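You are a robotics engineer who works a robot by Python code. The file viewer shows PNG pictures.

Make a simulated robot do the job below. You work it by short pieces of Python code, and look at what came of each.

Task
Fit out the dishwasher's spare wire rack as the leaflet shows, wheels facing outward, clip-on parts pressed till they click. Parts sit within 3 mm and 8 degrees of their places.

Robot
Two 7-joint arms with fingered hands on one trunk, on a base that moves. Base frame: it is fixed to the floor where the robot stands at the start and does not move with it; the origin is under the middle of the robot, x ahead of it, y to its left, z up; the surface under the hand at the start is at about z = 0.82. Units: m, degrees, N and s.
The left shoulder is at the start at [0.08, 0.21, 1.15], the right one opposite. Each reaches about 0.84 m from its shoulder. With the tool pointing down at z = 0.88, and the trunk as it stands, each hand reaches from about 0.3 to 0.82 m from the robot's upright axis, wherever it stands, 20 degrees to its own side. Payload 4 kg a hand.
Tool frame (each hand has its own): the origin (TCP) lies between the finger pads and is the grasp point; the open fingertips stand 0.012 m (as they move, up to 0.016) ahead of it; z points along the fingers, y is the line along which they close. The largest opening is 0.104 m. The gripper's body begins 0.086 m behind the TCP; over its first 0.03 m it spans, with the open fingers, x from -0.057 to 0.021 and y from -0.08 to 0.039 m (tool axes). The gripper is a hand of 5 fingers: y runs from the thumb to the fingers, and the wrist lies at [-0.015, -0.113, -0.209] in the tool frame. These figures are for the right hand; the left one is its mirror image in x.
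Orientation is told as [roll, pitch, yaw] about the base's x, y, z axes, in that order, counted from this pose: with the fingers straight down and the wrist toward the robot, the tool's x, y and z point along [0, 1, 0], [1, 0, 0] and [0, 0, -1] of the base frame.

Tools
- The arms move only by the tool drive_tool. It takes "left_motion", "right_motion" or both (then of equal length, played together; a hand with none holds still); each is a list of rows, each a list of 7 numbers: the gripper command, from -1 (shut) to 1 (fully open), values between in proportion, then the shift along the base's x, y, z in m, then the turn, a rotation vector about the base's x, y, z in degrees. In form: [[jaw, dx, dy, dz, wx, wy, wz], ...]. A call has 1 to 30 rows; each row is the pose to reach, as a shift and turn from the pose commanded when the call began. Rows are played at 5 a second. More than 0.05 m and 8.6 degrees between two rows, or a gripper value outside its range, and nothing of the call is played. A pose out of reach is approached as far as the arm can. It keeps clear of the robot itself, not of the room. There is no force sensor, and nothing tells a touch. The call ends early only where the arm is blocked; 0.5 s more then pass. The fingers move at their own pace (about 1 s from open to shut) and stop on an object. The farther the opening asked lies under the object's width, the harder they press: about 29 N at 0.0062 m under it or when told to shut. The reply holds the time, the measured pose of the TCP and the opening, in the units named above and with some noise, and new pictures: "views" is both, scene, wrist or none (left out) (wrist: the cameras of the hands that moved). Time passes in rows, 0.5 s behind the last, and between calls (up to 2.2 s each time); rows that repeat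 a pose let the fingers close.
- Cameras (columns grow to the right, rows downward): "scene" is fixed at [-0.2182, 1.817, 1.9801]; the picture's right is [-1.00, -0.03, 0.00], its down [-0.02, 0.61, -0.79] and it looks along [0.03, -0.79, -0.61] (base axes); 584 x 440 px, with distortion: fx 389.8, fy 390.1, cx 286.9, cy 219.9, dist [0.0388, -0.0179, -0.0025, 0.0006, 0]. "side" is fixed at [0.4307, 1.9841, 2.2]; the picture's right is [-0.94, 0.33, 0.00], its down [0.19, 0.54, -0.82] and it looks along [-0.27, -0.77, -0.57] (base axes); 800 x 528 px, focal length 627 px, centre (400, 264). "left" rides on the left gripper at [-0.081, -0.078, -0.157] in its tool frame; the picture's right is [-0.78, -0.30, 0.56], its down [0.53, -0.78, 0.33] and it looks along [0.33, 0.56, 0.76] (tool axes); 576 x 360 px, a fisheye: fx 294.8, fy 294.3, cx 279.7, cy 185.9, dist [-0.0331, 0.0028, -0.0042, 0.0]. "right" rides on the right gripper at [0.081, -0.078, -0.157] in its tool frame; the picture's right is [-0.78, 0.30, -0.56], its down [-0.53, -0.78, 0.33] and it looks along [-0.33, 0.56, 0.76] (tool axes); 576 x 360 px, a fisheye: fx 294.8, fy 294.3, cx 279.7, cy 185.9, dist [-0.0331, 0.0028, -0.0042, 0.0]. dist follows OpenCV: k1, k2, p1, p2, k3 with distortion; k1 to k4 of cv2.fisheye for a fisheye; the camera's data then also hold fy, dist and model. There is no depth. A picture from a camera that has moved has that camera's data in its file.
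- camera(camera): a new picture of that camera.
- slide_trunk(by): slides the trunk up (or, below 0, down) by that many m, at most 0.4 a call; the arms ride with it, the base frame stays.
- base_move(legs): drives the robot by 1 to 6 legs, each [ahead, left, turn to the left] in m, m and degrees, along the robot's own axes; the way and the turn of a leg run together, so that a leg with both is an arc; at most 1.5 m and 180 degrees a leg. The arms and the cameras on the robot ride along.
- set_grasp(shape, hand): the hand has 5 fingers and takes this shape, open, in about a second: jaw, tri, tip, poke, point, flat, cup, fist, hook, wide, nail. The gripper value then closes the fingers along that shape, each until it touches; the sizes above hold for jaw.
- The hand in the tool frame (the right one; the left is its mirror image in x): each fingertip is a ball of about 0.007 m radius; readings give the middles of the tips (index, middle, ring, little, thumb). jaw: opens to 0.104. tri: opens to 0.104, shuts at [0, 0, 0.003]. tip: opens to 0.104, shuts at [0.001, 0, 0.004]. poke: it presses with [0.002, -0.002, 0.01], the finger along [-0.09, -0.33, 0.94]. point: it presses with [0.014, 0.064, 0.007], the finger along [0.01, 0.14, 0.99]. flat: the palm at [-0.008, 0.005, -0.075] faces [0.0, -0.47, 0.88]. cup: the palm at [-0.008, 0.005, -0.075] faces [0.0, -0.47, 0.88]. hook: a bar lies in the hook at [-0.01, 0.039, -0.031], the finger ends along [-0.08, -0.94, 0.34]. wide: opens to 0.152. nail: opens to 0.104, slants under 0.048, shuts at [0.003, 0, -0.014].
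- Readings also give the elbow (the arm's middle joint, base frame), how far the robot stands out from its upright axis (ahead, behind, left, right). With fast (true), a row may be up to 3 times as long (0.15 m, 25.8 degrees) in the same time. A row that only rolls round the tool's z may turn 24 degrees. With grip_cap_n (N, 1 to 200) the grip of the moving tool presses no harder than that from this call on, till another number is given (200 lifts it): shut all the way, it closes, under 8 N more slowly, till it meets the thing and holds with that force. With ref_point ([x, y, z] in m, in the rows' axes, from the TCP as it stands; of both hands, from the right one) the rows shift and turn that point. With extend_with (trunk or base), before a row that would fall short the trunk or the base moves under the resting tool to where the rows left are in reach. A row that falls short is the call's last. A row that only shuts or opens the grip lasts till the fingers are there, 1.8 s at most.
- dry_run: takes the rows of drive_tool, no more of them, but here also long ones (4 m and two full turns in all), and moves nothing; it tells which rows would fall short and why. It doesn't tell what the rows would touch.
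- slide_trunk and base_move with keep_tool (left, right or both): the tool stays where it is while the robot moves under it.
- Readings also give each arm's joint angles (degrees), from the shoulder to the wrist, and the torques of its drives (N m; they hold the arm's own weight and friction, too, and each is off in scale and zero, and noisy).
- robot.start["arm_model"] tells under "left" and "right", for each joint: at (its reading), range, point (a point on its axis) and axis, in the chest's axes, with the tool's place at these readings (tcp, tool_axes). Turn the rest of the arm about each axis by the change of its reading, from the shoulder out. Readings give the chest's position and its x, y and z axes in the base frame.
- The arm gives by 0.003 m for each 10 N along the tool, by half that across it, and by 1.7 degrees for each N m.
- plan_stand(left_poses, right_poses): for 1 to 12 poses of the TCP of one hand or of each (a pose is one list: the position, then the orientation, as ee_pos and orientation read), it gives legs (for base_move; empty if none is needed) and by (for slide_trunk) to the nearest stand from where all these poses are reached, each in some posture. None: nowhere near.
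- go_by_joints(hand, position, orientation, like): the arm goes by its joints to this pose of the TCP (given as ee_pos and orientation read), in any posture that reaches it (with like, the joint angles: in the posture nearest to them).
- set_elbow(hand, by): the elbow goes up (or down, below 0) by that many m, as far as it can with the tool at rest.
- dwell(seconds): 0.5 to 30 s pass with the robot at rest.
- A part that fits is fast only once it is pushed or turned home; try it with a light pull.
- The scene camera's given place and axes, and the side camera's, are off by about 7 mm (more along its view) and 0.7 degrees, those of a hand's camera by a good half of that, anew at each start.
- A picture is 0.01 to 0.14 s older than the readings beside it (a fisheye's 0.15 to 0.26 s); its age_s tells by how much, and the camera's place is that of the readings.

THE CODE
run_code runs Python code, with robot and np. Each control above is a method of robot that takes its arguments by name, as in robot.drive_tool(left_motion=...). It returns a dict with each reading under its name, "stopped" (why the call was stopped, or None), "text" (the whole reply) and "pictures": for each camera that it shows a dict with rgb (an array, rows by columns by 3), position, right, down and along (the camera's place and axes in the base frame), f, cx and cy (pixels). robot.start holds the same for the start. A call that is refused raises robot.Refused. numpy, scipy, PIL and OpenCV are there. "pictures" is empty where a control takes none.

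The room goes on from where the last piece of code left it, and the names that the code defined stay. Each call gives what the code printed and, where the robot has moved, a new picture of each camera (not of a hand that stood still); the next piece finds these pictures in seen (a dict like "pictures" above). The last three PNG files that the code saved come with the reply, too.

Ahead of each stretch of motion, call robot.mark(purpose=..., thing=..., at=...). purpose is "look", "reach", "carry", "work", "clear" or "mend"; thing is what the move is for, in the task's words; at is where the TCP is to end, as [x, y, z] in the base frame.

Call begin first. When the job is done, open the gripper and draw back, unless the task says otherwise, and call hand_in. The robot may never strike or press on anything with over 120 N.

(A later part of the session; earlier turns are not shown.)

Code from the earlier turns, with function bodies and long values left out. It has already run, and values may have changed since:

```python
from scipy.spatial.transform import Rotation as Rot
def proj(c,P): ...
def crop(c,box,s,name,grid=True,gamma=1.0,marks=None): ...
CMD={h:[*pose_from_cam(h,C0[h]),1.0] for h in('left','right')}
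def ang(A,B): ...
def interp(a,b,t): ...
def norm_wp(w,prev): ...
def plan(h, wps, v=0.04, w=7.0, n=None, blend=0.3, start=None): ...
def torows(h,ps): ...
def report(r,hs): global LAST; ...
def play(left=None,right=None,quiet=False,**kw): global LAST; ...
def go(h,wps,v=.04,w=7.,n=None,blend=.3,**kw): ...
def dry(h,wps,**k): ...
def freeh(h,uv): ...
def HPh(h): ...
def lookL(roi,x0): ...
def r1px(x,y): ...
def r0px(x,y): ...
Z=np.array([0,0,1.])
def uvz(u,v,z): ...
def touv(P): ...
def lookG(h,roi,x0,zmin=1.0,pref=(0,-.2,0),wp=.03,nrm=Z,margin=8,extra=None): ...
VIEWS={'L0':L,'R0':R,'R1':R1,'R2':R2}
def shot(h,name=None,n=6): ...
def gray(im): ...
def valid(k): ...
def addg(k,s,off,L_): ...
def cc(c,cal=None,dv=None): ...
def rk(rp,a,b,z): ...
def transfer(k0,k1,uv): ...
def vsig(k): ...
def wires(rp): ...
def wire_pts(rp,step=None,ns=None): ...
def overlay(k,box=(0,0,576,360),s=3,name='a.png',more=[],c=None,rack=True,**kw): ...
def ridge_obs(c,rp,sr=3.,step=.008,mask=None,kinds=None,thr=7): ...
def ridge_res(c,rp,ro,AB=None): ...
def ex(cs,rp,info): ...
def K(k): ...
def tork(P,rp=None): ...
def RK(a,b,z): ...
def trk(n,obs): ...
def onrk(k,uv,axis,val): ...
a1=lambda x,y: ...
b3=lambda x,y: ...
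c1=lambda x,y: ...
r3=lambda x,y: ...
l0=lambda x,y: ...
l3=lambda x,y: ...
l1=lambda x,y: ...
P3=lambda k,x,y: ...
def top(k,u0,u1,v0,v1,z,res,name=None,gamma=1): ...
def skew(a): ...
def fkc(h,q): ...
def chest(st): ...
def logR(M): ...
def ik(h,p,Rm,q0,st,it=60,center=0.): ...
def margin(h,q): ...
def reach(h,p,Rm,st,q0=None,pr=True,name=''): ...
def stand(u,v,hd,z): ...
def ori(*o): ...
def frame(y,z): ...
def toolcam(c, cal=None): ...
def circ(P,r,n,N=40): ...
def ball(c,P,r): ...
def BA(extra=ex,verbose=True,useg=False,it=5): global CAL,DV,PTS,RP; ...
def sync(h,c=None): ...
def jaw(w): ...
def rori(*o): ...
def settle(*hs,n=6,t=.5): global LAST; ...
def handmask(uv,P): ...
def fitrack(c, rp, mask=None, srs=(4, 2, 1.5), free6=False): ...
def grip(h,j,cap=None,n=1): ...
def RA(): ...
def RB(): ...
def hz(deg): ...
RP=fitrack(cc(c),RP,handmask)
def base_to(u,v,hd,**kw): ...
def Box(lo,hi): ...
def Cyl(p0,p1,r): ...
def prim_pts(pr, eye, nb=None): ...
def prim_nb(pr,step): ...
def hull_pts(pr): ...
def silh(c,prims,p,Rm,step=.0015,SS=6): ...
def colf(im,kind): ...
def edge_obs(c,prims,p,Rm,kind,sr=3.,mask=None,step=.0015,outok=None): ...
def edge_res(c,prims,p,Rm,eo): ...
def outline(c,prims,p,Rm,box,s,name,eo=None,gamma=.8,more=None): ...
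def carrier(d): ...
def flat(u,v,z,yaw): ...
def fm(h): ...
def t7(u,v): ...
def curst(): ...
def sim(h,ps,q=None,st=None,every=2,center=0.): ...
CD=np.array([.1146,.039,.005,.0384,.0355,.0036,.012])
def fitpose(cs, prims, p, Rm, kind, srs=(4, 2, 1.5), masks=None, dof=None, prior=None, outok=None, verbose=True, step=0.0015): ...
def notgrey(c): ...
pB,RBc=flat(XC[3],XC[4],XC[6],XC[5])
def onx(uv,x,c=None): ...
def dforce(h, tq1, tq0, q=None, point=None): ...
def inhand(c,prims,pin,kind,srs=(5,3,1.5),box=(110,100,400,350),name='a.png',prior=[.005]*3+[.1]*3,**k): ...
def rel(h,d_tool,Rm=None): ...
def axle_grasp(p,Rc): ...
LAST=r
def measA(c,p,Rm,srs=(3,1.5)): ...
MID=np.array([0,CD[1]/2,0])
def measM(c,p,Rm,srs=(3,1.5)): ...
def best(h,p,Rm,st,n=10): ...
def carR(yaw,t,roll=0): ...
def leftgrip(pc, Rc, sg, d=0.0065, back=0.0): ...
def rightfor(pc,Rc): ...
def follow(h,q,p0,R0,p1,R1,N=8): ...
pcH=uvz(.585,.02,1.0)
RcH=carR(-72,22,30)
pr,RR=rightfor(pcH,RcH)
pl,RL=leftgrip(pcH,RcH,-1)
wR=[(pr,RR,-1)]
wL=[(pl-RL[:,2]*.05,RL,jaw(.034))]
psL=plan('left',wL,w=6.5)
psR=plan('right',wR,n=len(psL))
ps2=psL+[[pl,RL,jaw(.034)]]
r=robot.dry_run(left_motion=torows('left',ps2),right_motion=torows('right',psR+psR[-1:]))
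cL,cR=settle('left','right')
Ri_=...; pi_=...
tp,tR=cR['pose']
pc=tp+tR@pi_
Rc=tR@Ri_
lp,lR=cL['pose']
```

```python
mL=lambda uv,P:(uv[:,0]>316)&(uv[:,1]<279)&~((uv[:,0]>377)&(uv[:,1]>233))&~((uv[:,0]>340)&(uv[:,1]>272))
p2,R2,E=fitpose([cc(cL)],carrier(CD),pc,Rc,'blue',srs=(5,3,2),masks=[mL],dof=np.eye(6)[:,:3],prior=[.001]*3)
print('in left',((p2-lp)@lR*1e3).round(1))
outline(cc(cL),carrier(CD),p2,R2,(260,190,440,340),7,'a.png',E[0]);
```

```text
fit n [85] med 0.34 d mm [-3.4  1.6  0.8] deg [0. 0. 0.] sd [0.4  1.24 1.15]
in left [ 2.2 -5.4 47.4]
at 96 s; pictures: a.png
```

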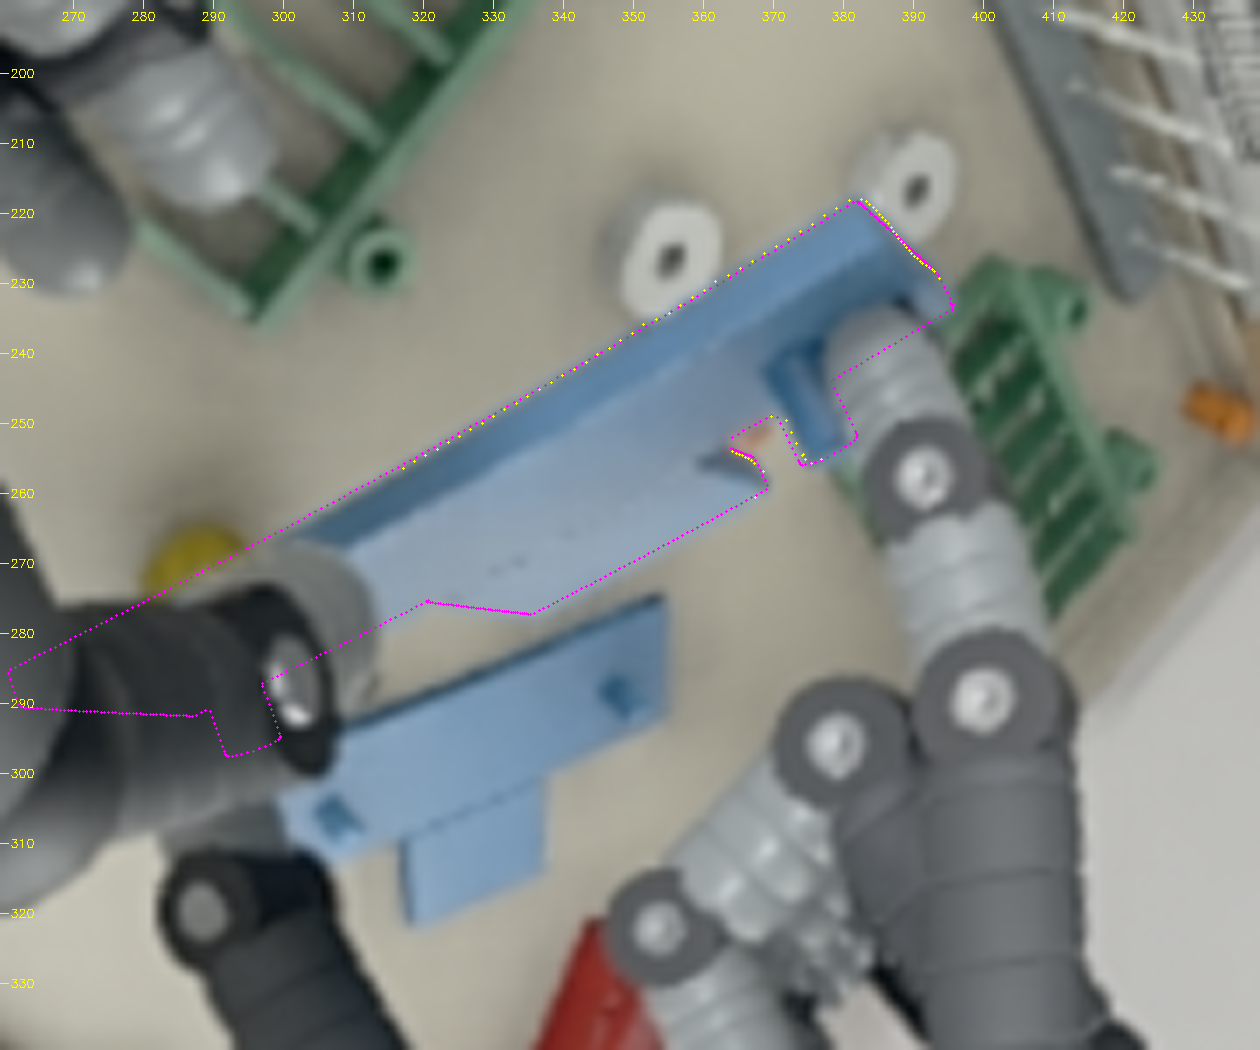

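```python
p=rel('left',[.0015,-.0025,.052])
robot.mark(purpose='reach',thing='first wheel carrier',at=p.tolist())
go('left',[(p,None,jaw(.022))],v=.018)
cL,cR=settle('left','right')
lp,lR=cL['pose'];tp,tR=cR['pose'];pc=tp+tR@pi_;Rc=tR@Ri_;print('in left',((pc-lp)@lR*1e3).round(1))
outline(cc(cL),carrier(CD),pc,Rc,(200,160,400,320),6,'a.png',more=[ball(cc(cL),lp+lR@t,.007) for t in cL['tips'][[0,1,4]]])
outline(cc(cR),carrier(CD),pc,Rc,(170,150,330,340),6,'b.png',more=[ball(cc(cR),lp+lR@t,.007) for t in cL['tips'][[0,1,4]]]);
```

```text
left t 97.0 pos [0.5837, -0.0478, 0.9959] [-51.1, 53.2, 44.7] err mm [ 0.3  0.1 -1.5] deg [ 0.1 -0.2 -0. ] w 0.0213 q [-54.5, 35.9, 15.8, 80.4, -9.6, -76.3, 130.8]
shot L12
  left act-cmd [-0.5  0.2 -1.3] [ 0.38 -0.05 -0.09] read-cmd [ 0.4  0.5 -1.7] w 0.021 tips [[-9.3, 17.7, 4.4], [9.6, 18.2, 4.0], [-0.2, -19.0, 3.4]]
shot R30
  right act-cmd [ 1.1 -2.9  0.2] [-0.27 -0.12  0.07] read-cmd [ 0.7 -3.1 -0.9] w 0.0864 tips [[0.3, 47.6, 5.3], [-8.5, -2.3, -58.8], [0.2, -50.7, 3.1]]
in left [-1.8 -2.  -2.2]
at 97 s; pictures: scene, left, side, a.png, b.png
```

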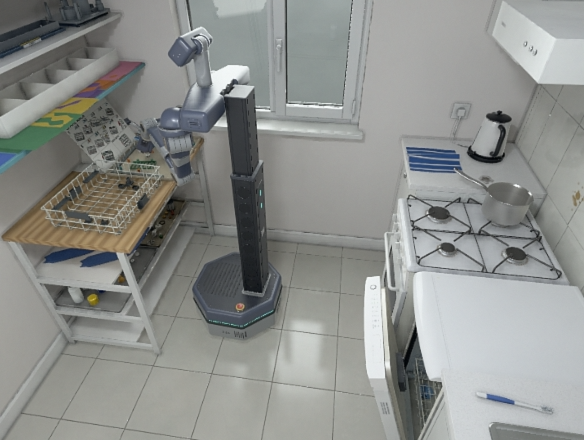

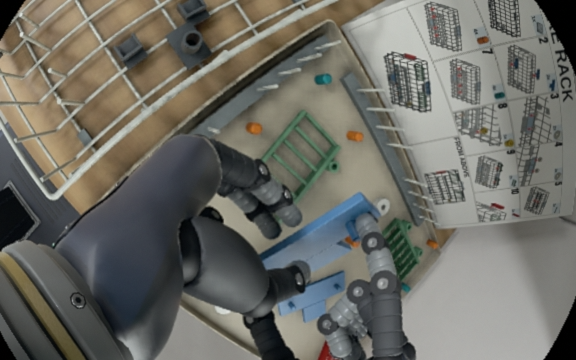

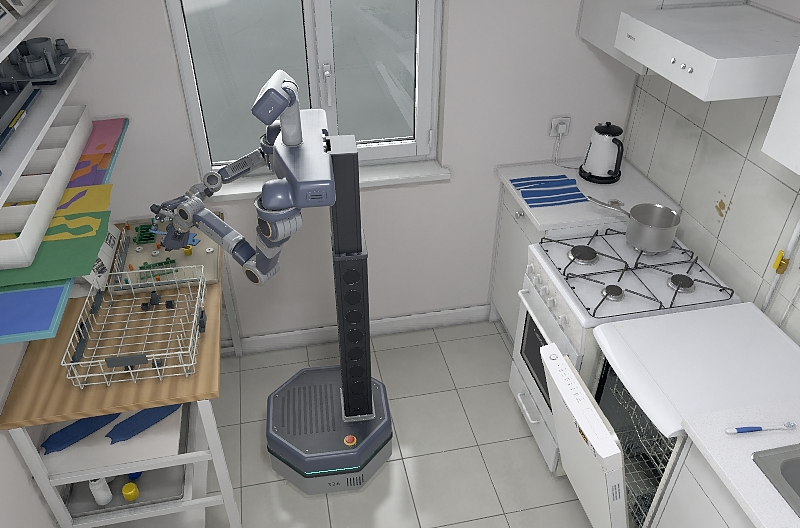

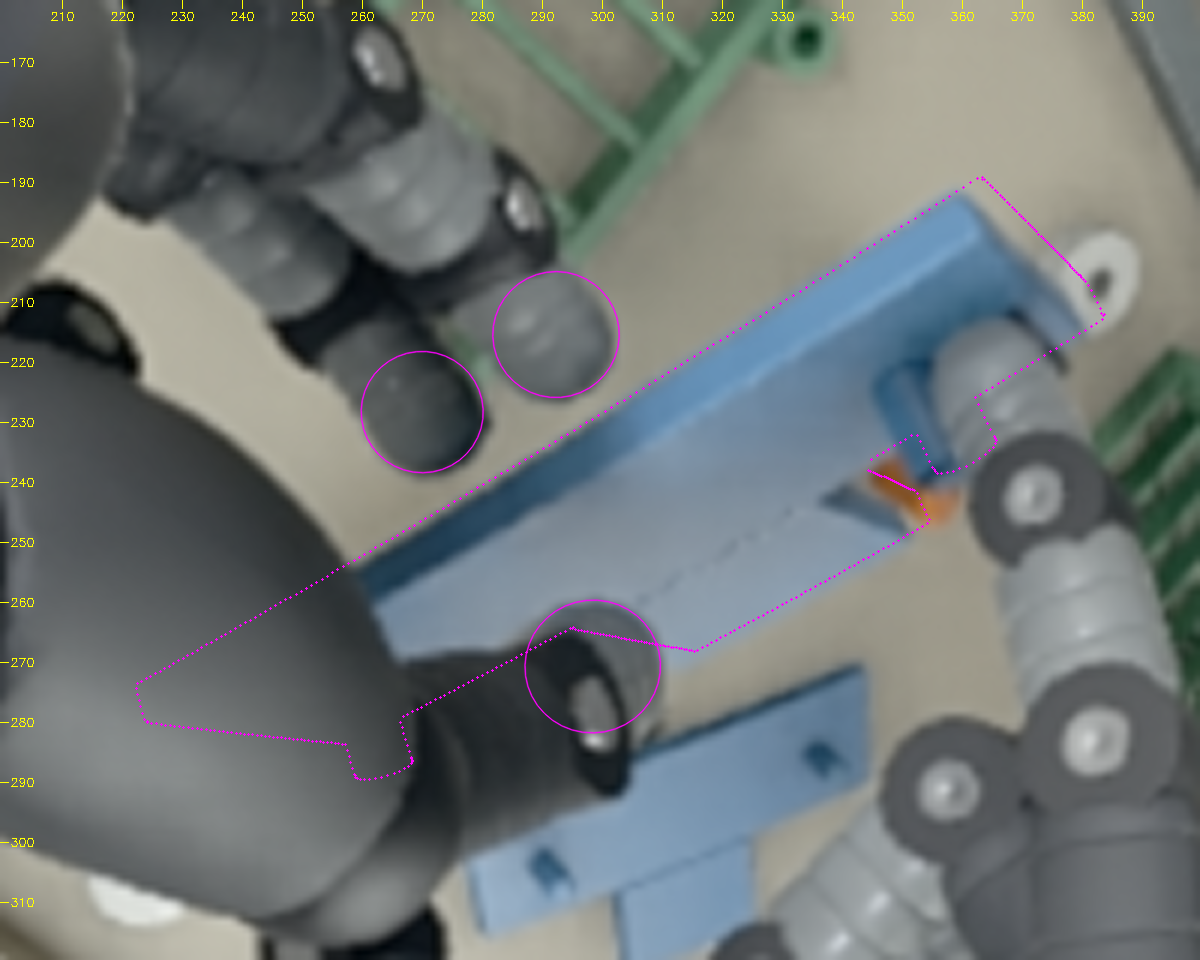

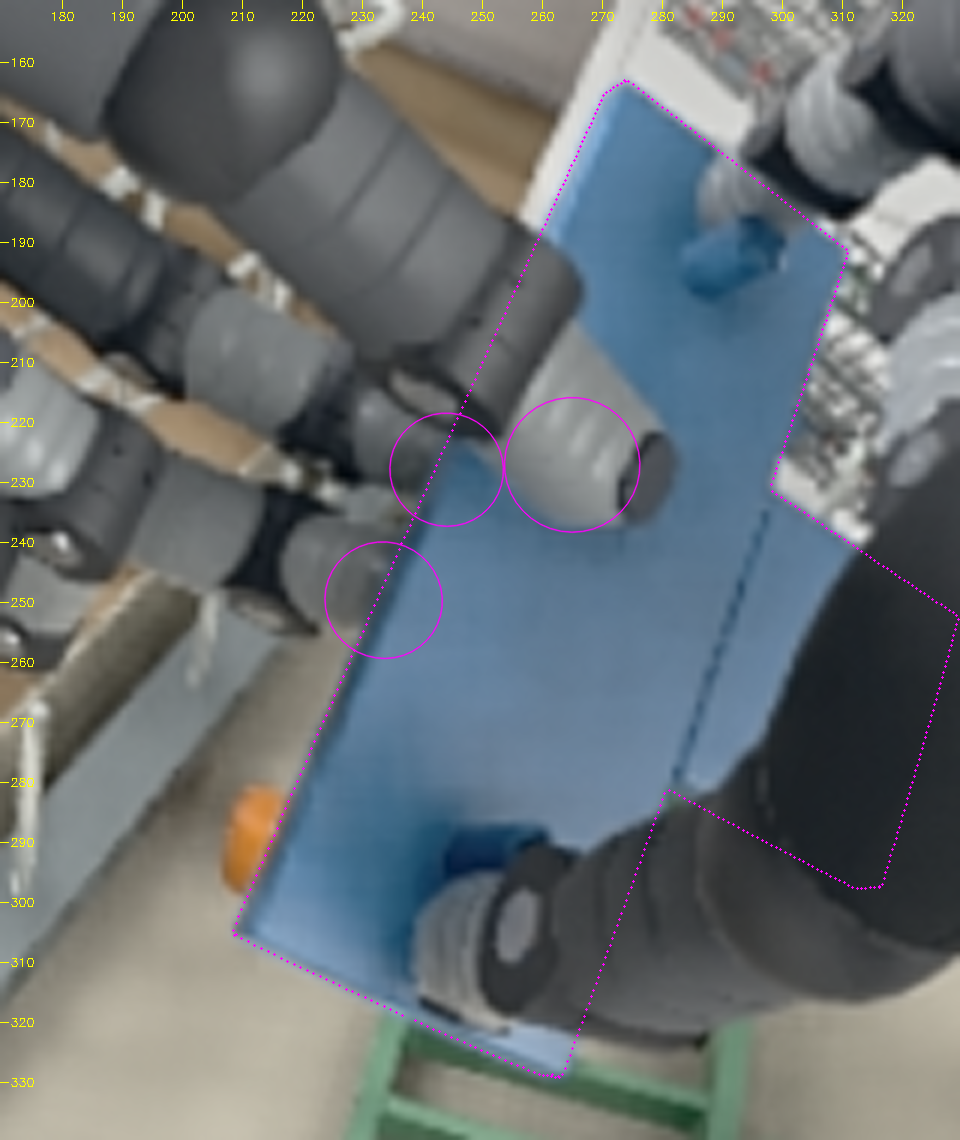

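```python
grip('left',-1,22)
print(LAST['left_fingertips'])
# plan both next paths now
RL_N=rori(0,0,0)
pN=RK(-.1855,0,.061+.075-.003+.012)
psL=plan('left',[(rel('left',[0,.012,-.03]),None,-1),(RK(-.17,-.12,.20),Rot.from_matrix(interp([np.zeros(3),CMD['left'][1],0],[np.zeros(3),RL_N,0],.75)[1]).as_matrix(),-1),(pN+Z*.02,RL_N,-1),(pN,RL_N,-1,.015)],w=7)
o=sim('left',psL,every=3,center=.1);print(len(psL))
print(touv(pB),RBc.round(2))
RB_=frame(-RBc[:,0],-Z);pBm=pB+RBc@MID
psR=plan('right',[(rel('right',[0,0,-.03]),None,1),(pBm+Z*.06,RB_,jaw(.098))],n=len(psL))
o=sim('right',psR,every=4,center=.0)
r=robot.dry_run(left_motion=torows('left',psL),right_motion=torows('right',psR));print(r['text'])
```

```text
left t 98.8 pos [0.582, -0.0477, 0.996] [-50.8, 53.2, 44.8] err mm [-1.4  0.2 -1.4] deg [ 0.3 -0.  -0.2] w 0.0007 q [-54.5, 35.9, 15.9, 80.4, -9.6, -76.4, 130.8]
[[-0.0091, 0.0058, 0.005], [0.0082, 0.006, 0.0033], [0.0254, -0.0072, -0.0577], [0.0355, -0.0073, -0.064], [-0.0002, -0.0088, 0.0029]]
0 [0.584 0.025 0.998] [-60.  36.  25.  82. -12. -76. 126.] err 0.0 m 39 el [0.25 0.31 1.02] wr [0.47 0.16 1.16]
3 [0.562 0.085 1.005] [-63.  33.  33.  94. -14. -87. 105.] err 0.0 m 28 el [0.24 0.32 1.01] wr [0.46 0.21 1.18]
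6 [0.535 0.136 1.013] [-63.  31.  33. 103. -17. -97.  83.] err 0.0 m 18 el [0.24 0.33 1.01] wr [0.44 0.24 1.21]
9 [0.509 0.187 1.021] [ -68.   31.   38.  112.  -25. -103.   58.] err 0.0 m 12 el [0.22 0.32 1.01] wr [0.42 0.27 1.23]
12 [0.485 0.243 1.025] [ -78.   31.   50.  121.  -34. -105.   30.] err 0.0 m 10 el [0.19 0.32 1.01] wr [0.39 0.29 1.24]
15 [0.477 0.337 1.   ] [ -68.   11.   47.  131.  -20. -103.   14.] err 0.0 m 12 el [0.19 0.42 0.97] wr [0.37 0.36 1.21]
18 [0.475 0.358 0.974] [-53.  -1.  32. 132. -13. -96.  17.] err 0.0 m 15 el [0.17 0.47 0.97] wr [0.36 0.38 1.18]
19
[ 0.5784342  -0.19142582  0.82885804] [[-0.81 -0.59 -0.  ]
 [ 0.59 -0.81  0.  ]
 [ 0.   -0.    1.  ]]
0 [ 0.583 -0.006  1.007] [  85.   71. -110.  103.  109.  -10.  -21.] err 0.0 m 22 el [ 0.14 -0.24  1.18] wr [ 0.41 -0.13  1.12]
4 [ 0.573 -0.048  1.004] [  81.   90. -121.  105.  110.    3.   -6.] err 0.0 m 26 el [ 0.16 -0.26  1.28] wr [ 0.4  -0.14  1.14]
8 [ 0.571 -0.098  0.969] [  65.  106. -141.  103.  133.   17.   -6.] err 0.0 m 6 el [ 0.24 -0.23  1.37] wr [ 0.4  -0.15  1.13]
12 [ 0.57  -0.147  0.933] [  59.  106. -147.   97.  164.   17.  -25.] err 3.8 m 0 el [ 0.27 -0.21  1.37] wr [ 0.42 -0.16  1.12]
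16 [ 0.569 -0.196  0.898] [  63.   99. -147.   87.  164.   12.  -29.] err 55.1 m 0 el [ 0.25 -0.23  1.34] wr [ 0.42 -0.21  1.09]
18 [ 0.569 -0.209  0.889] [  64.   97. -147.   84.  164.   12.  -29.] err 68.0 m 0 el [ 0.25 -0.24  1.32] wr [ 0.42 -0.22  1.08]
right hand would fall short: row 11, 12, 13, 14, 15, 16, 17, 18, 19 (row 11: the arm would meet the robot's body; short by 0.014 m and 3.0 degrees; another posture of the arm reaches the last pose; with extend_with the robot looks for a place from which the rows are in reach)
left fingertips at the last pose, as now bent (base frame): [[0.515, 0.295, 0.968], [0.518, 0.312, 0.97], [0.508, 0.331, 1.031], [0.509, 0.342, 1.037], [0.502, 0.307, 0.97]]
right fingertips at the last pose, as now bent (base frame): [[0.581, -0.299, 0.883], [0.536, -0.276, 0.947], [0.524, -0.289, 0.954], [0.516, -0.298, 0.959], [0.501, -0.241, 0.885]]
at 99 s; pictures: scene, left, side
```

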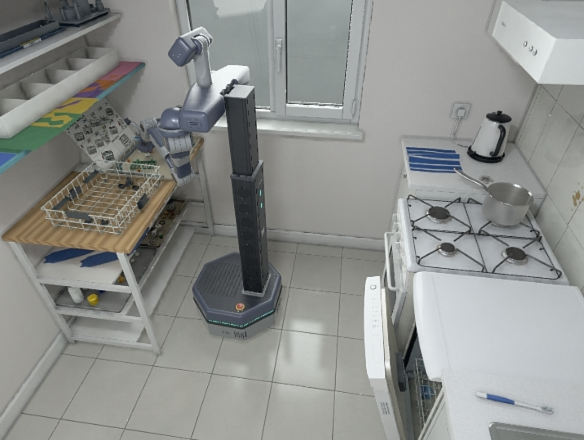

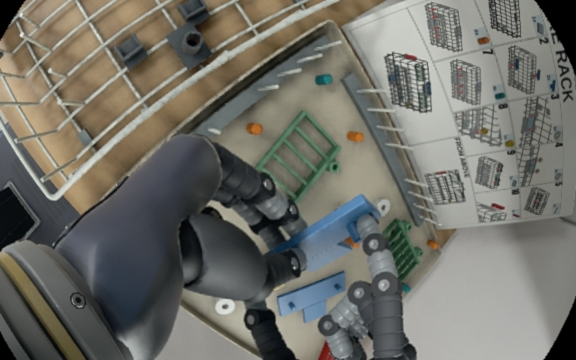

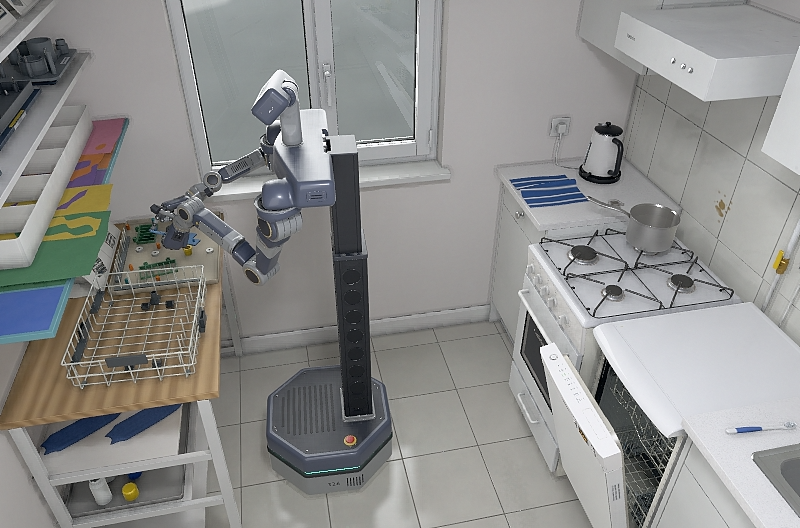

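```python
cL=shot('left');cR=shot('right')
crop(cL,(220,170,400,310),7,'a.png',gamma=.8);crop(cR,(190,150,330,340),6,'b.png',gamma=.8);
o=best('right',pBm+Z*.06,RB_,curst(),12)
for m,q,P in o[:6]: print(round(m),q.round(0),touv(P[3]).round(2))
```

```text
shot L13
shot R31
47 [-16.  38.  70.  86. -17. -68. -33.] [0.33 0.1  1.03]
46 [-14.  36.  65.  86. -15. -69. -30.] [0.32 0.09 1.02]
45 [-10.  32.  58.  86. -12. -70. -26.] [0.3  0.07 1.01]
44 [ 46.  23. -22.  86.   7. -71.   2.] [ 0.21 -0.04  0.99]
44 [  4.  25.  34.  86.  -5. -71. -15.] [0.27 0.04 0.99]
44 [ 19.  22.  13.  86.   0. -71.  -8.] [0.24 0.01 0.99]
at 99 s; pictures: a.png, b.png
```

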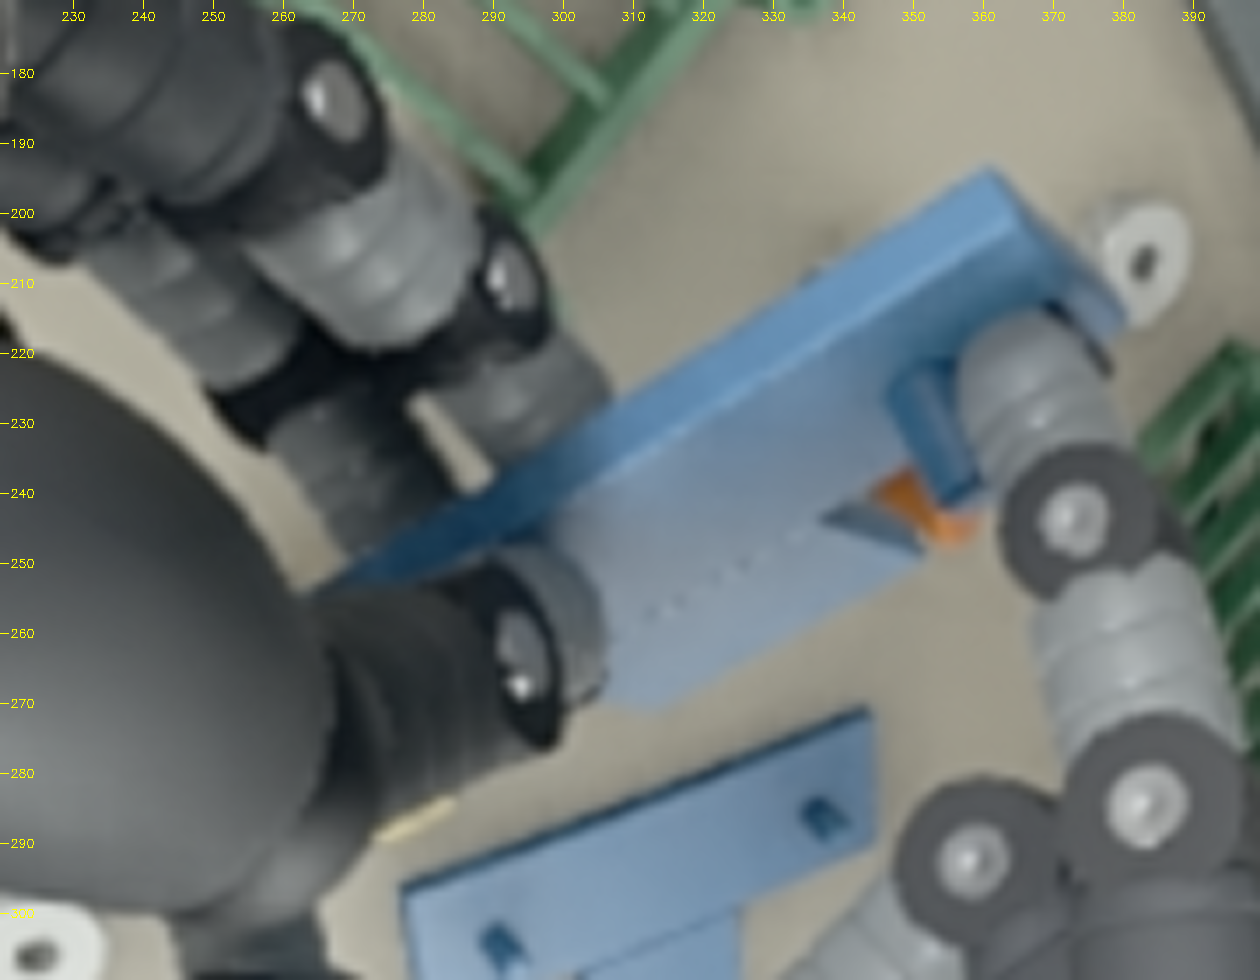

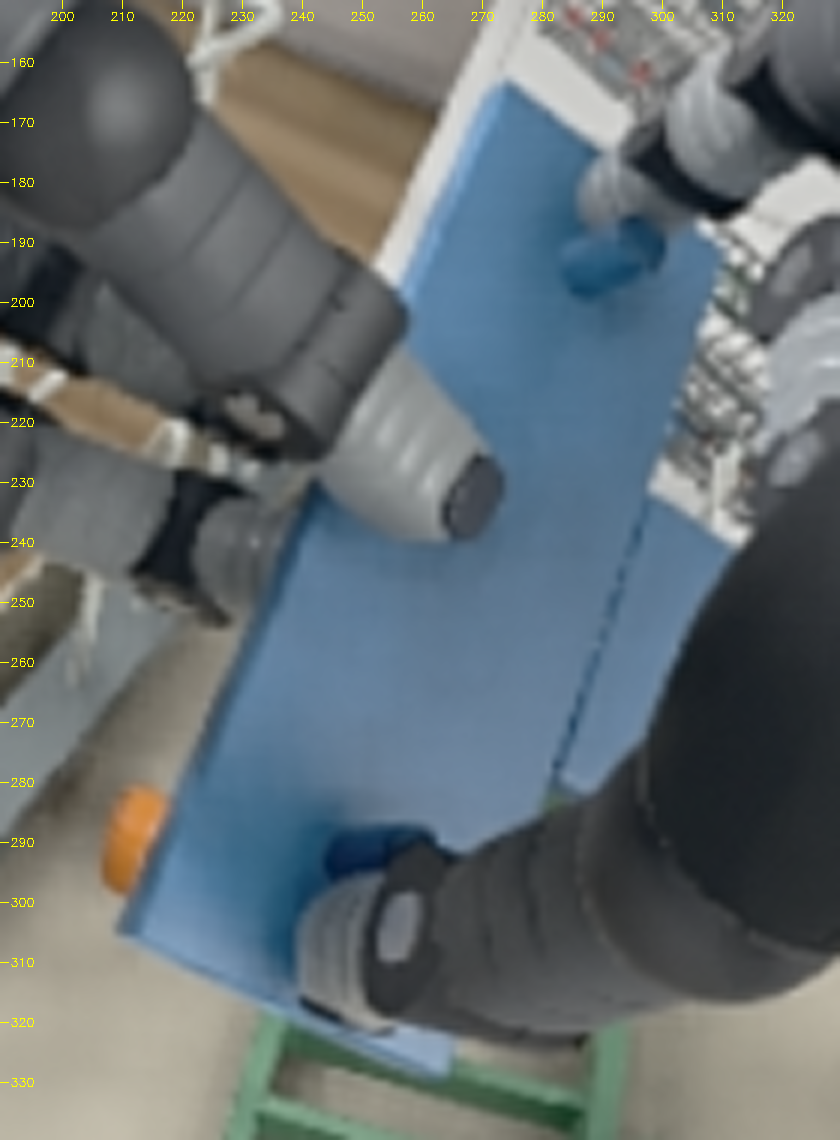

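```python
def prim_pts(prims,step=.006):
    out=[]
    for pr_ in prims:
        if pr_[0]=='box':
            lo,hi=pr_[1:];g=[np.linspace(lo[i],hi[i],max(2,int((hi[i]-lo[i])/step)+1)) for i in range(3)]
            out.append(np.stack(np.meshgrid(*g),-1).reshape(-1,3))
        else:
            p0,p1,r=pr_[1:];out+= [circ(p,r,p1-p0,9) for p in (p0,(p0+p1)/2,p1)]
    return np.vstack(out)
def segdist(P,A,B):
    d=B-A;t=np.clip(((P[:,None]-A)*d).sum(-1)/(d*d).sum(-1),0,1);return np.linalg.norm(P[:,None]-A-t[...,None]*d,axis=-1)
def rackclear(ps,pts,sub=2):
    A,B,_=wire_pts(RP);out=[]
    for i in range(len(ps)):
        m=9
        for s in np.arange(1,sub+1)/sub:
            p,Rm,_=interp(ps[max(i-1,0)],ps[i],s);m=min(m,segdist(p+pts@Rm.T,A,B).min())
        out.append(m)
    return (np.array(out)*1e3).round(0)
pinL=(np.array([.001,-.004,-.003]),np.array([[1,0,0],[0,0,-1.],[0,1,0]]))
ptsC=pinL[0]+prim_pts(carrier(CD))@pinL[1].T
pN=RK(-.187,0,.061+.072+.012)
Rm75=interp([np.zeros(3),CMD['left'][1],0],[np.zeros(3),RL_N,0],.75)[1]
psL=plan('left',[(rel('left',[0,.0,-.03]),None,-1),(RK(-.19,-.14,.20),Rm75,-1),(RK(-.195,0,.17),RL_N,-1),(pN,RL_N,-1,.015)],w=7)
print(len(psL),rackclear(psL,ptsC))
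r=robot.dry_run(left_motion=torows('left',psL));print(r['text'][:200])
if 'every row' in r['text'] and rackclear(psL,ptsC).min()>5:
    pr=rel('right',[0,0,-.04])
    robot.mark(purpose='clear',thing='first wheel carrier',at=pr.tolist())
    play(right=[[CMD['right'][0],CMD['right'][1],1]]+plan('right',[(pr,None,1)],v=.025,start=[CMD['right'][0],CMD['right'][1],1]))
    robot.mark(purpose='carry',thing='first wheel carrier',at=pN.tolist())
    play(left=psL)
    cL=settle('left')
    pinL=inhand(cL,carrier(CD),pinL,'blue',srs=(6,3,1.5),box=(200,150,420,340),masks=[lambda uv,P:(uv[:,0]>309)|((uv[:,1]<250)&(uv[:,0]>270))])
    print(pinL[0]*1e3,pinL[1].round(3))
```

```text
20 [122. 105.  87.  71.  59.  47.  34.  30.  28.  22.  21.  22.  26.  28.  22.  18.  17.  14.  11.  10.]
every row is in reach
left fingertips at the last pose, as now bent (base frame): [[0.514, 0.295, 0.968], [0.517, 0.312, 0.97], [0.507, 0.331, 1.031], [0.508, 0.342, 1.037], [0.5, 0.307, 0.97]]
right t 101.1 pos [0.5627, -0.0856, 1.0343] [24.2, -28.0, 0.4] err mm [-1.2 -2.5 -0.5] deg [-0.2 -0.1  0.2] w 0.102 q [89.7, 73.8, -106.3, 106.6, 112.4, -15.2, -23.1]
left t 105.4 pos [0.5089, 0.3059, 0.9703] [0.1, 0.2, -10.0] err mm [-1.   1.1 -3.5] deg [ 0.1  0.2 -0.1] w 0.0 q [-24.1, -1.3, 3.5, 132.2, -12.9, -96.0, 16.3]
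shot L14
  left act-cmd [-0.7  0.5 -1.5] [0.25 0.02 0.06] read-cmd [-1.2  1.  -3.2] w 0.0 tips [[-10.9, 5.0, 4.6], [6.7, 6.7, 3.7], [-1.8, -8.6, 3.4]]
Traceback (most recent call last):
  File "code52", line 8, in inhand
    ct=toolcam(c);p,Rm,E=fitpose([ct],prims,*pin,kind,srs=srs,prior=prior,**k)
                         ~~~~~~~^^^^^^^^^^^^^^^^^^^^^^^^^^^^^^^^^^^^^^^^^^^^^^
  File "code44", line 12, in fitpose
    E=[edge_obs(c,prims,*po(x),kind,sr,masks[i] if masks else None,step,outok) for i,c in enumerate(cs)]
       ~~~~~~~~^^^^^^^^^^^^^^^^^^^^^^^^^^^^^^^^^^^^^^^^^^^^^^^^^^^^^^^^^^^^^^^
  File "code41", line 46, in edge_obs
    idx,uv,nr,nbs=silh(c,prims,p,Rm,step);im=c['rgb'].astype(np.float32);offs=np.arange(-sr-3,sr+3.01,.25);H,W=im.shape[:2]
                  ~~~~^^^^^^^^^^^^^^^^^^^
  File "code41", line 36, in silh
    eye=Rm.T@(c['position']-p);nbs=[prim_nb(pr,step) for pr in prims];PT=[prim_pts(pr,eye,nb) for pr,nb in zip(prims,nbs)]
                                                                          ~~~~~~~~^^^^^^^^^^^
TypeError: prim_pts() takes from 1 to 2 positional arguments but 3 were given
at 106 s; pictures: scene, right, left, side
```

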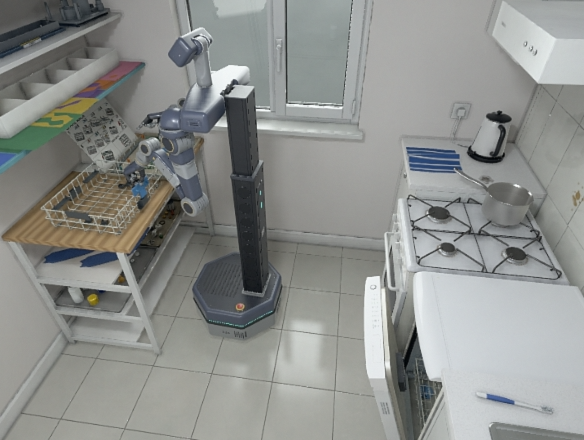

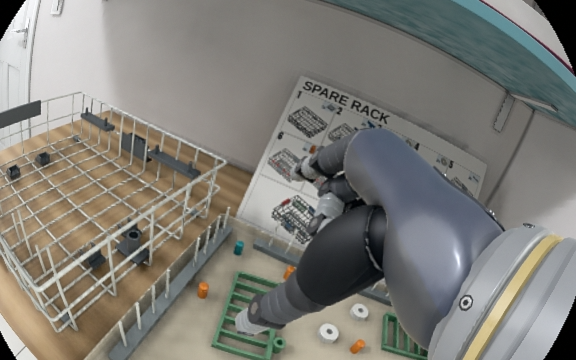

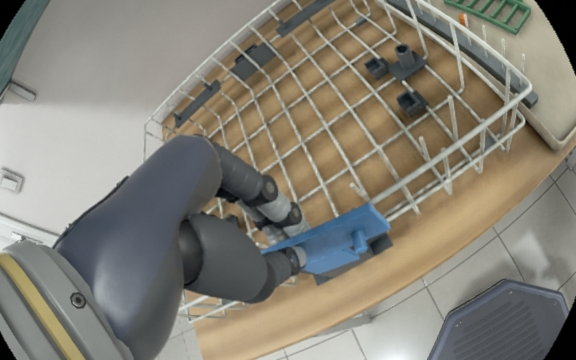

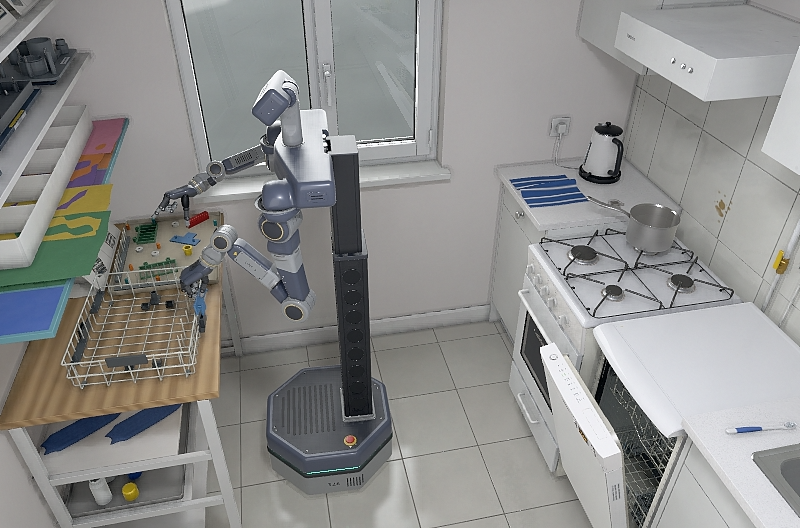

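```python
cloud=prim_pts
import linecache
src=''.join(linecache.getlines('code41'))
i0=src.index('def prim_pts');i1=src.index('def prim_nb');exec(src[i0:i1])
mC=lambda uv,P:(uv[:,0]>309)|((uv[:,1]<235)&(uv[:,0]>305))
pinL=inhand(cL,carrier(CD),pinL,'blue',srs=(6,3,1.5),box=(250,170,420,310),masks=[mC],prior=[.003]*3+[.1]*3)
print(pinL[0]*1e3,pinL[1].round(3))
rp=fitrack(cc(cL),RP,mask=lambda uv,P:handmask(uv,P)&~((uv[:,0]<400)&(uv[:,1]>195)))
def slot(sg,rp=None,a=.1855,z=.061,w=.0205,t=.00325,b=0.):
    rp=RP if rp is None else rp
    return np.array([rk(rp,sg*a+da,b+db,z) for da,db in((-t,-w),(-t,w),(t,w),(t,-w),(-t,-w))])
crop(cc(cL),(280,190,410,300),10,'b.png',gamma=.6,marks=[slot(-1,rp),slot(-1,rp,w=.023,t=.0055)]);
crop(cc(cL),(280,190,410,300),10,'c.png',gamma=.6);
```

```text
fit n [115] med 0.10 d mm [-2.4 -0.5 -2.4] deg [ 4.1 -1.3  8.2] sd [0.13 0.48 1.03 3.35 4.46 2.72]
[-1.40015508 -4.54077967 -5.42249324] [[ 0.99  -0.017  0.143]
 [ 0.142 -0.072 -0.987]
 [ 0.027  0.997 -0.069]]
fitrack n 530 med 0.11 uvz [0.6601 0.346  0.8293] yaw -9.82 []
at 106 s; pictures: a.png, b.png, c.png
```

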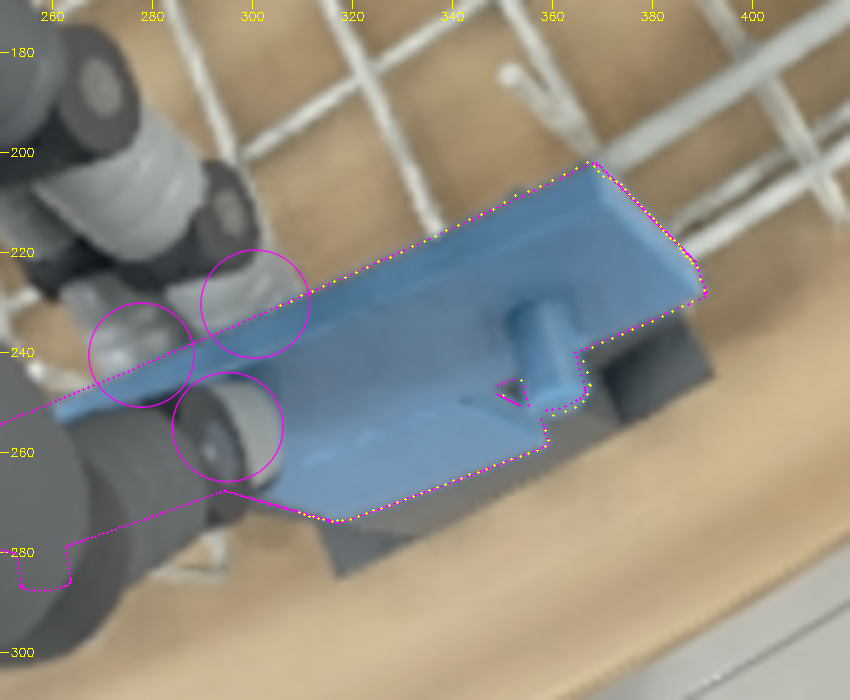

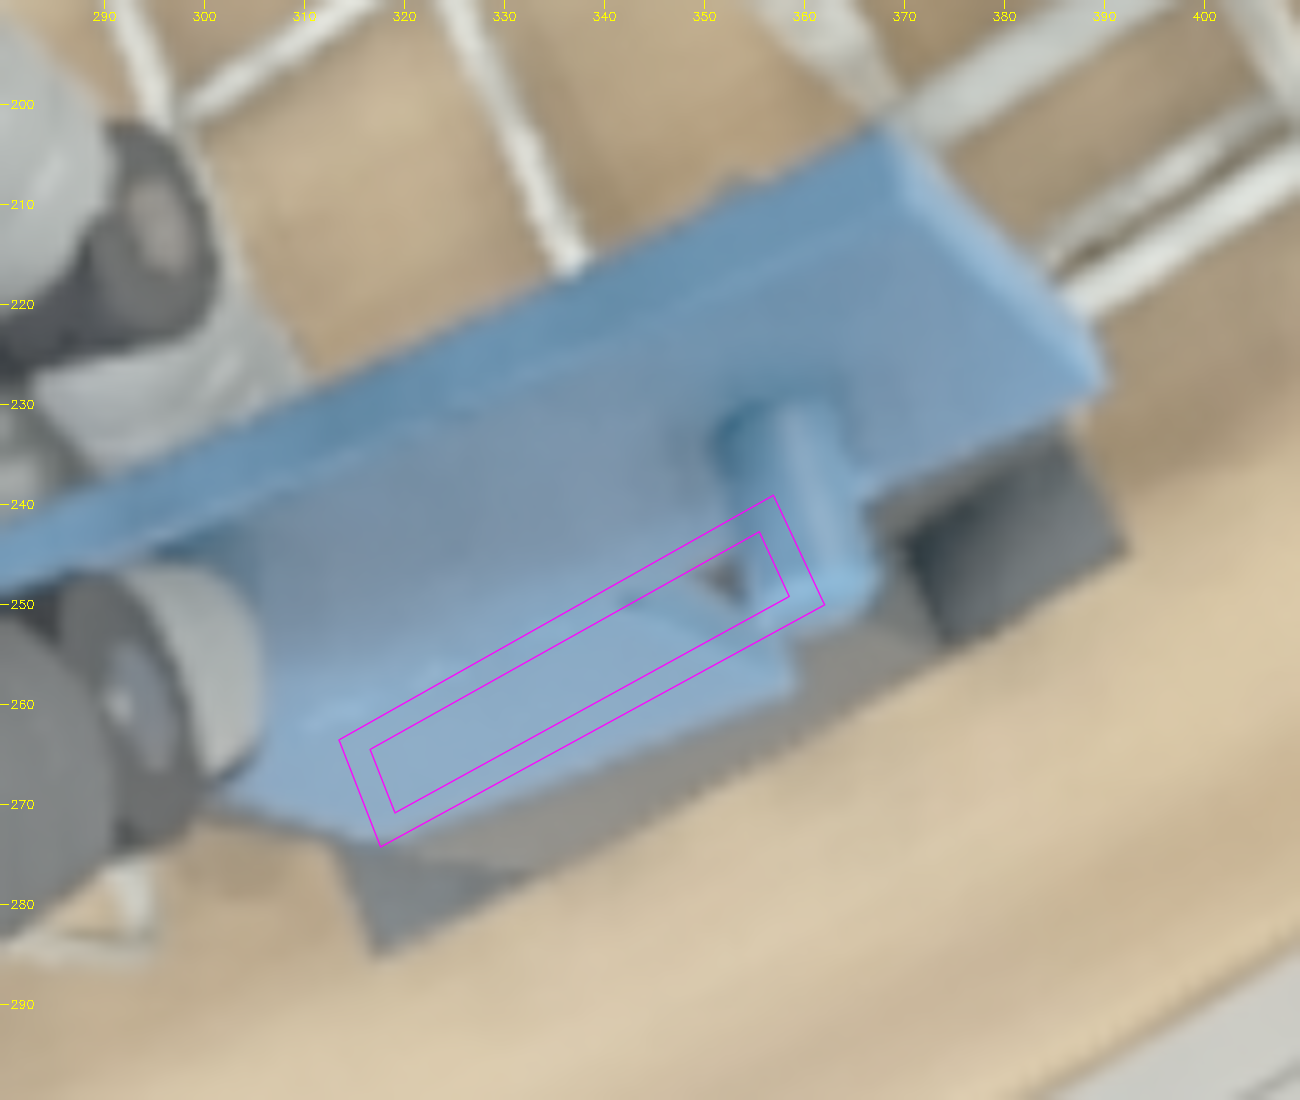

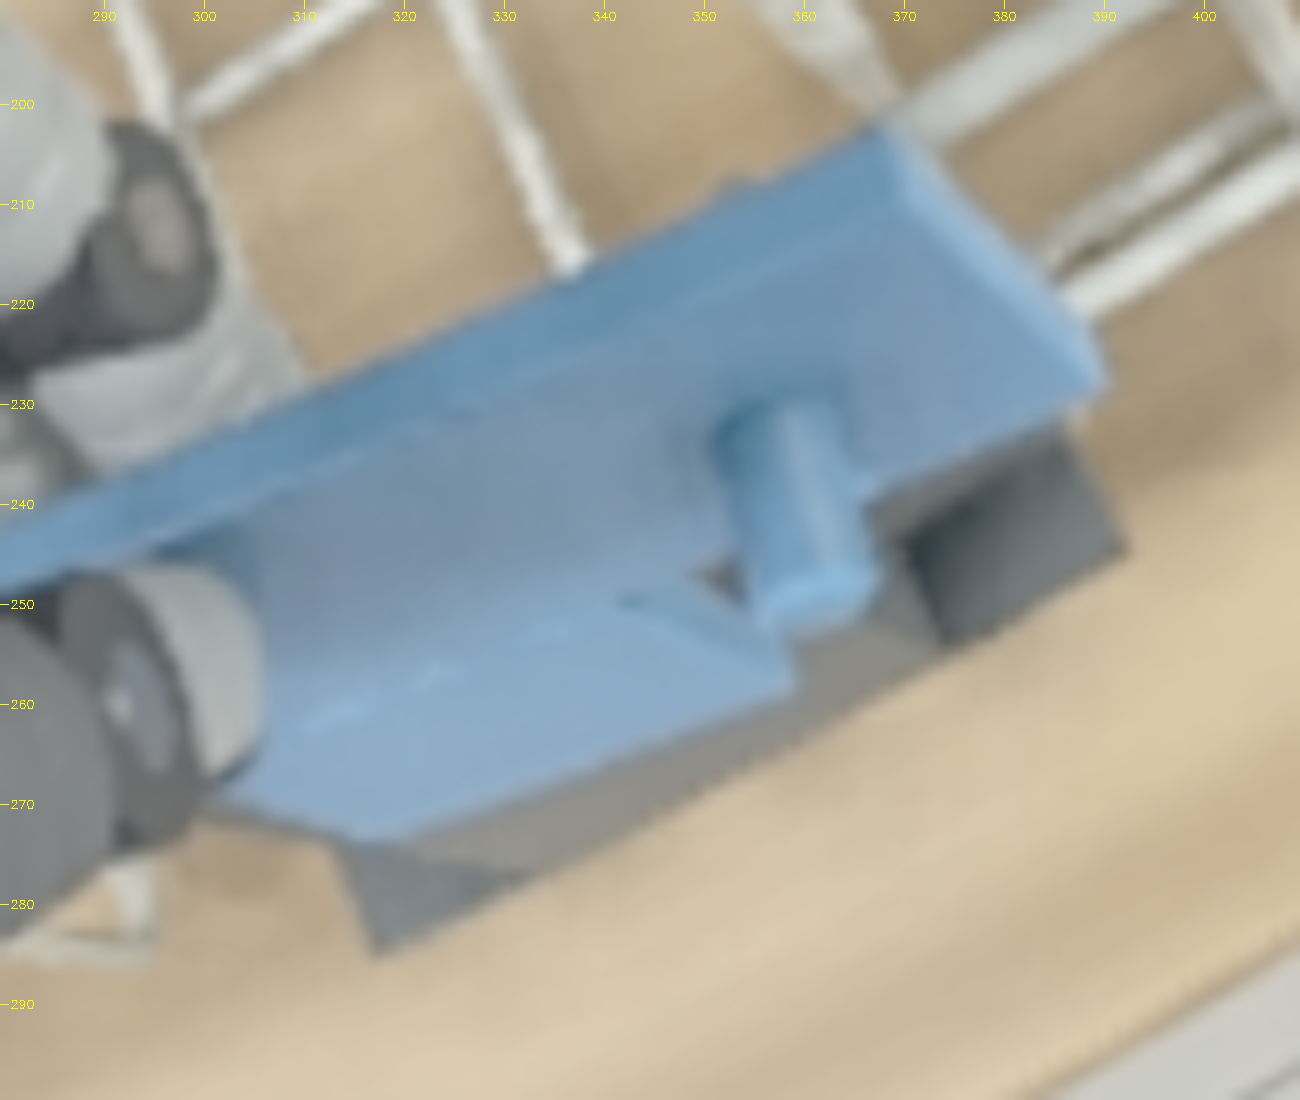

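```python
k='L10';c10=cc(k);rp10=fitrack(c10,RP,mask=handmask)
uv=proj(c10,rk(rp10,-.1855,0,.061));print(uv)
x,y=uv.astype(int);crop(c10,(x-50,y-50,x+50,y+50),10,'a.png',gamma=.55,marks=[slot(-1,rp10),slot(-1,rp10,w=.023,t=.0055)]);
crop(c10,(x-50,y-50,x+50,y+50),10,'b.png',gamma=.55);
for k in VIEWS:
    c=K(k);uv=proj(c,RK(.1855,0,.061));print(k,uv.round(0),round(np.linalg.norm(c['position']-RK(.1855,0,.061)),2),end='; ')
```

```text
fitrack n 553 med 0.11 uvz [0.6594 0.3469 0.8289] yaw -9.92 []
[435.42157676 289.59429929]
L0 [223. 161.] 0.57; R0 [ 88. -36.] 0.75; R1 [-117.   95.] 0.48; R2 [-132.  205.] 0.36; L1 [338.  94.] 0.45; R3 [-34.  41.] 0.52; L2 [483.  94.] 0.31; R4 [ 97. -91.] 0.6; R5 [ 97. -91.] 0.6; L3 [482.  95.] 0.31; L4 [481.  94.] 0.31; R6 [ 97. -91.] 0.6; L5 [277.  96.] 0.36; L6 [276.  93.] 0.36; L7 [261.  53.] 0.49; L8 [251. 129.] 0.49; L9 [250. 130.] 0.49; R7 [ 97. -92.] 0.6; R8 [-31. -59.] 0.47; R9 [-36. -44.] 0.48; L10 [249. 129.] 0.49; R10 [  2. -82.] 0.49; R11 [   9. -103.] 0.48; R12 [  10. -104.] 0.48; R13 [  3. -88.] 0.48; R14 [  10. -103.] 0.48; R15 [  2. -85.] 0.49; R16 [-51. -46.] 0.47; R17 [-44. -59.] 0.47; R18 [-43. -59.] 0.47; R19 [-47. -45.] 0.48; R20 [354. -23.] 0.62; R21 [360. -27.] 0.62; R22 [360. -27.] 0.62; R23 [359. -28.] 0.62; R24 [350. -20.] 0.62; R25 [390.  18.] 0.6; R26 [398.  12.] 0.59; R27 [396.  12.] 0.59; R28 [382.  23.] 0.6; L11 [ 283. -110.] 0.43; R29 [138. 126.] 0.59; L12 [ 259. -135.] 0.43; R30 [138. 126.] 0.59; L13 [ 259. -135.] 0.43; R31 [138. 127.] 0.59; L14 [244.  52.] 0.51;
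at 106 s; pictures: a.png, b.png
```

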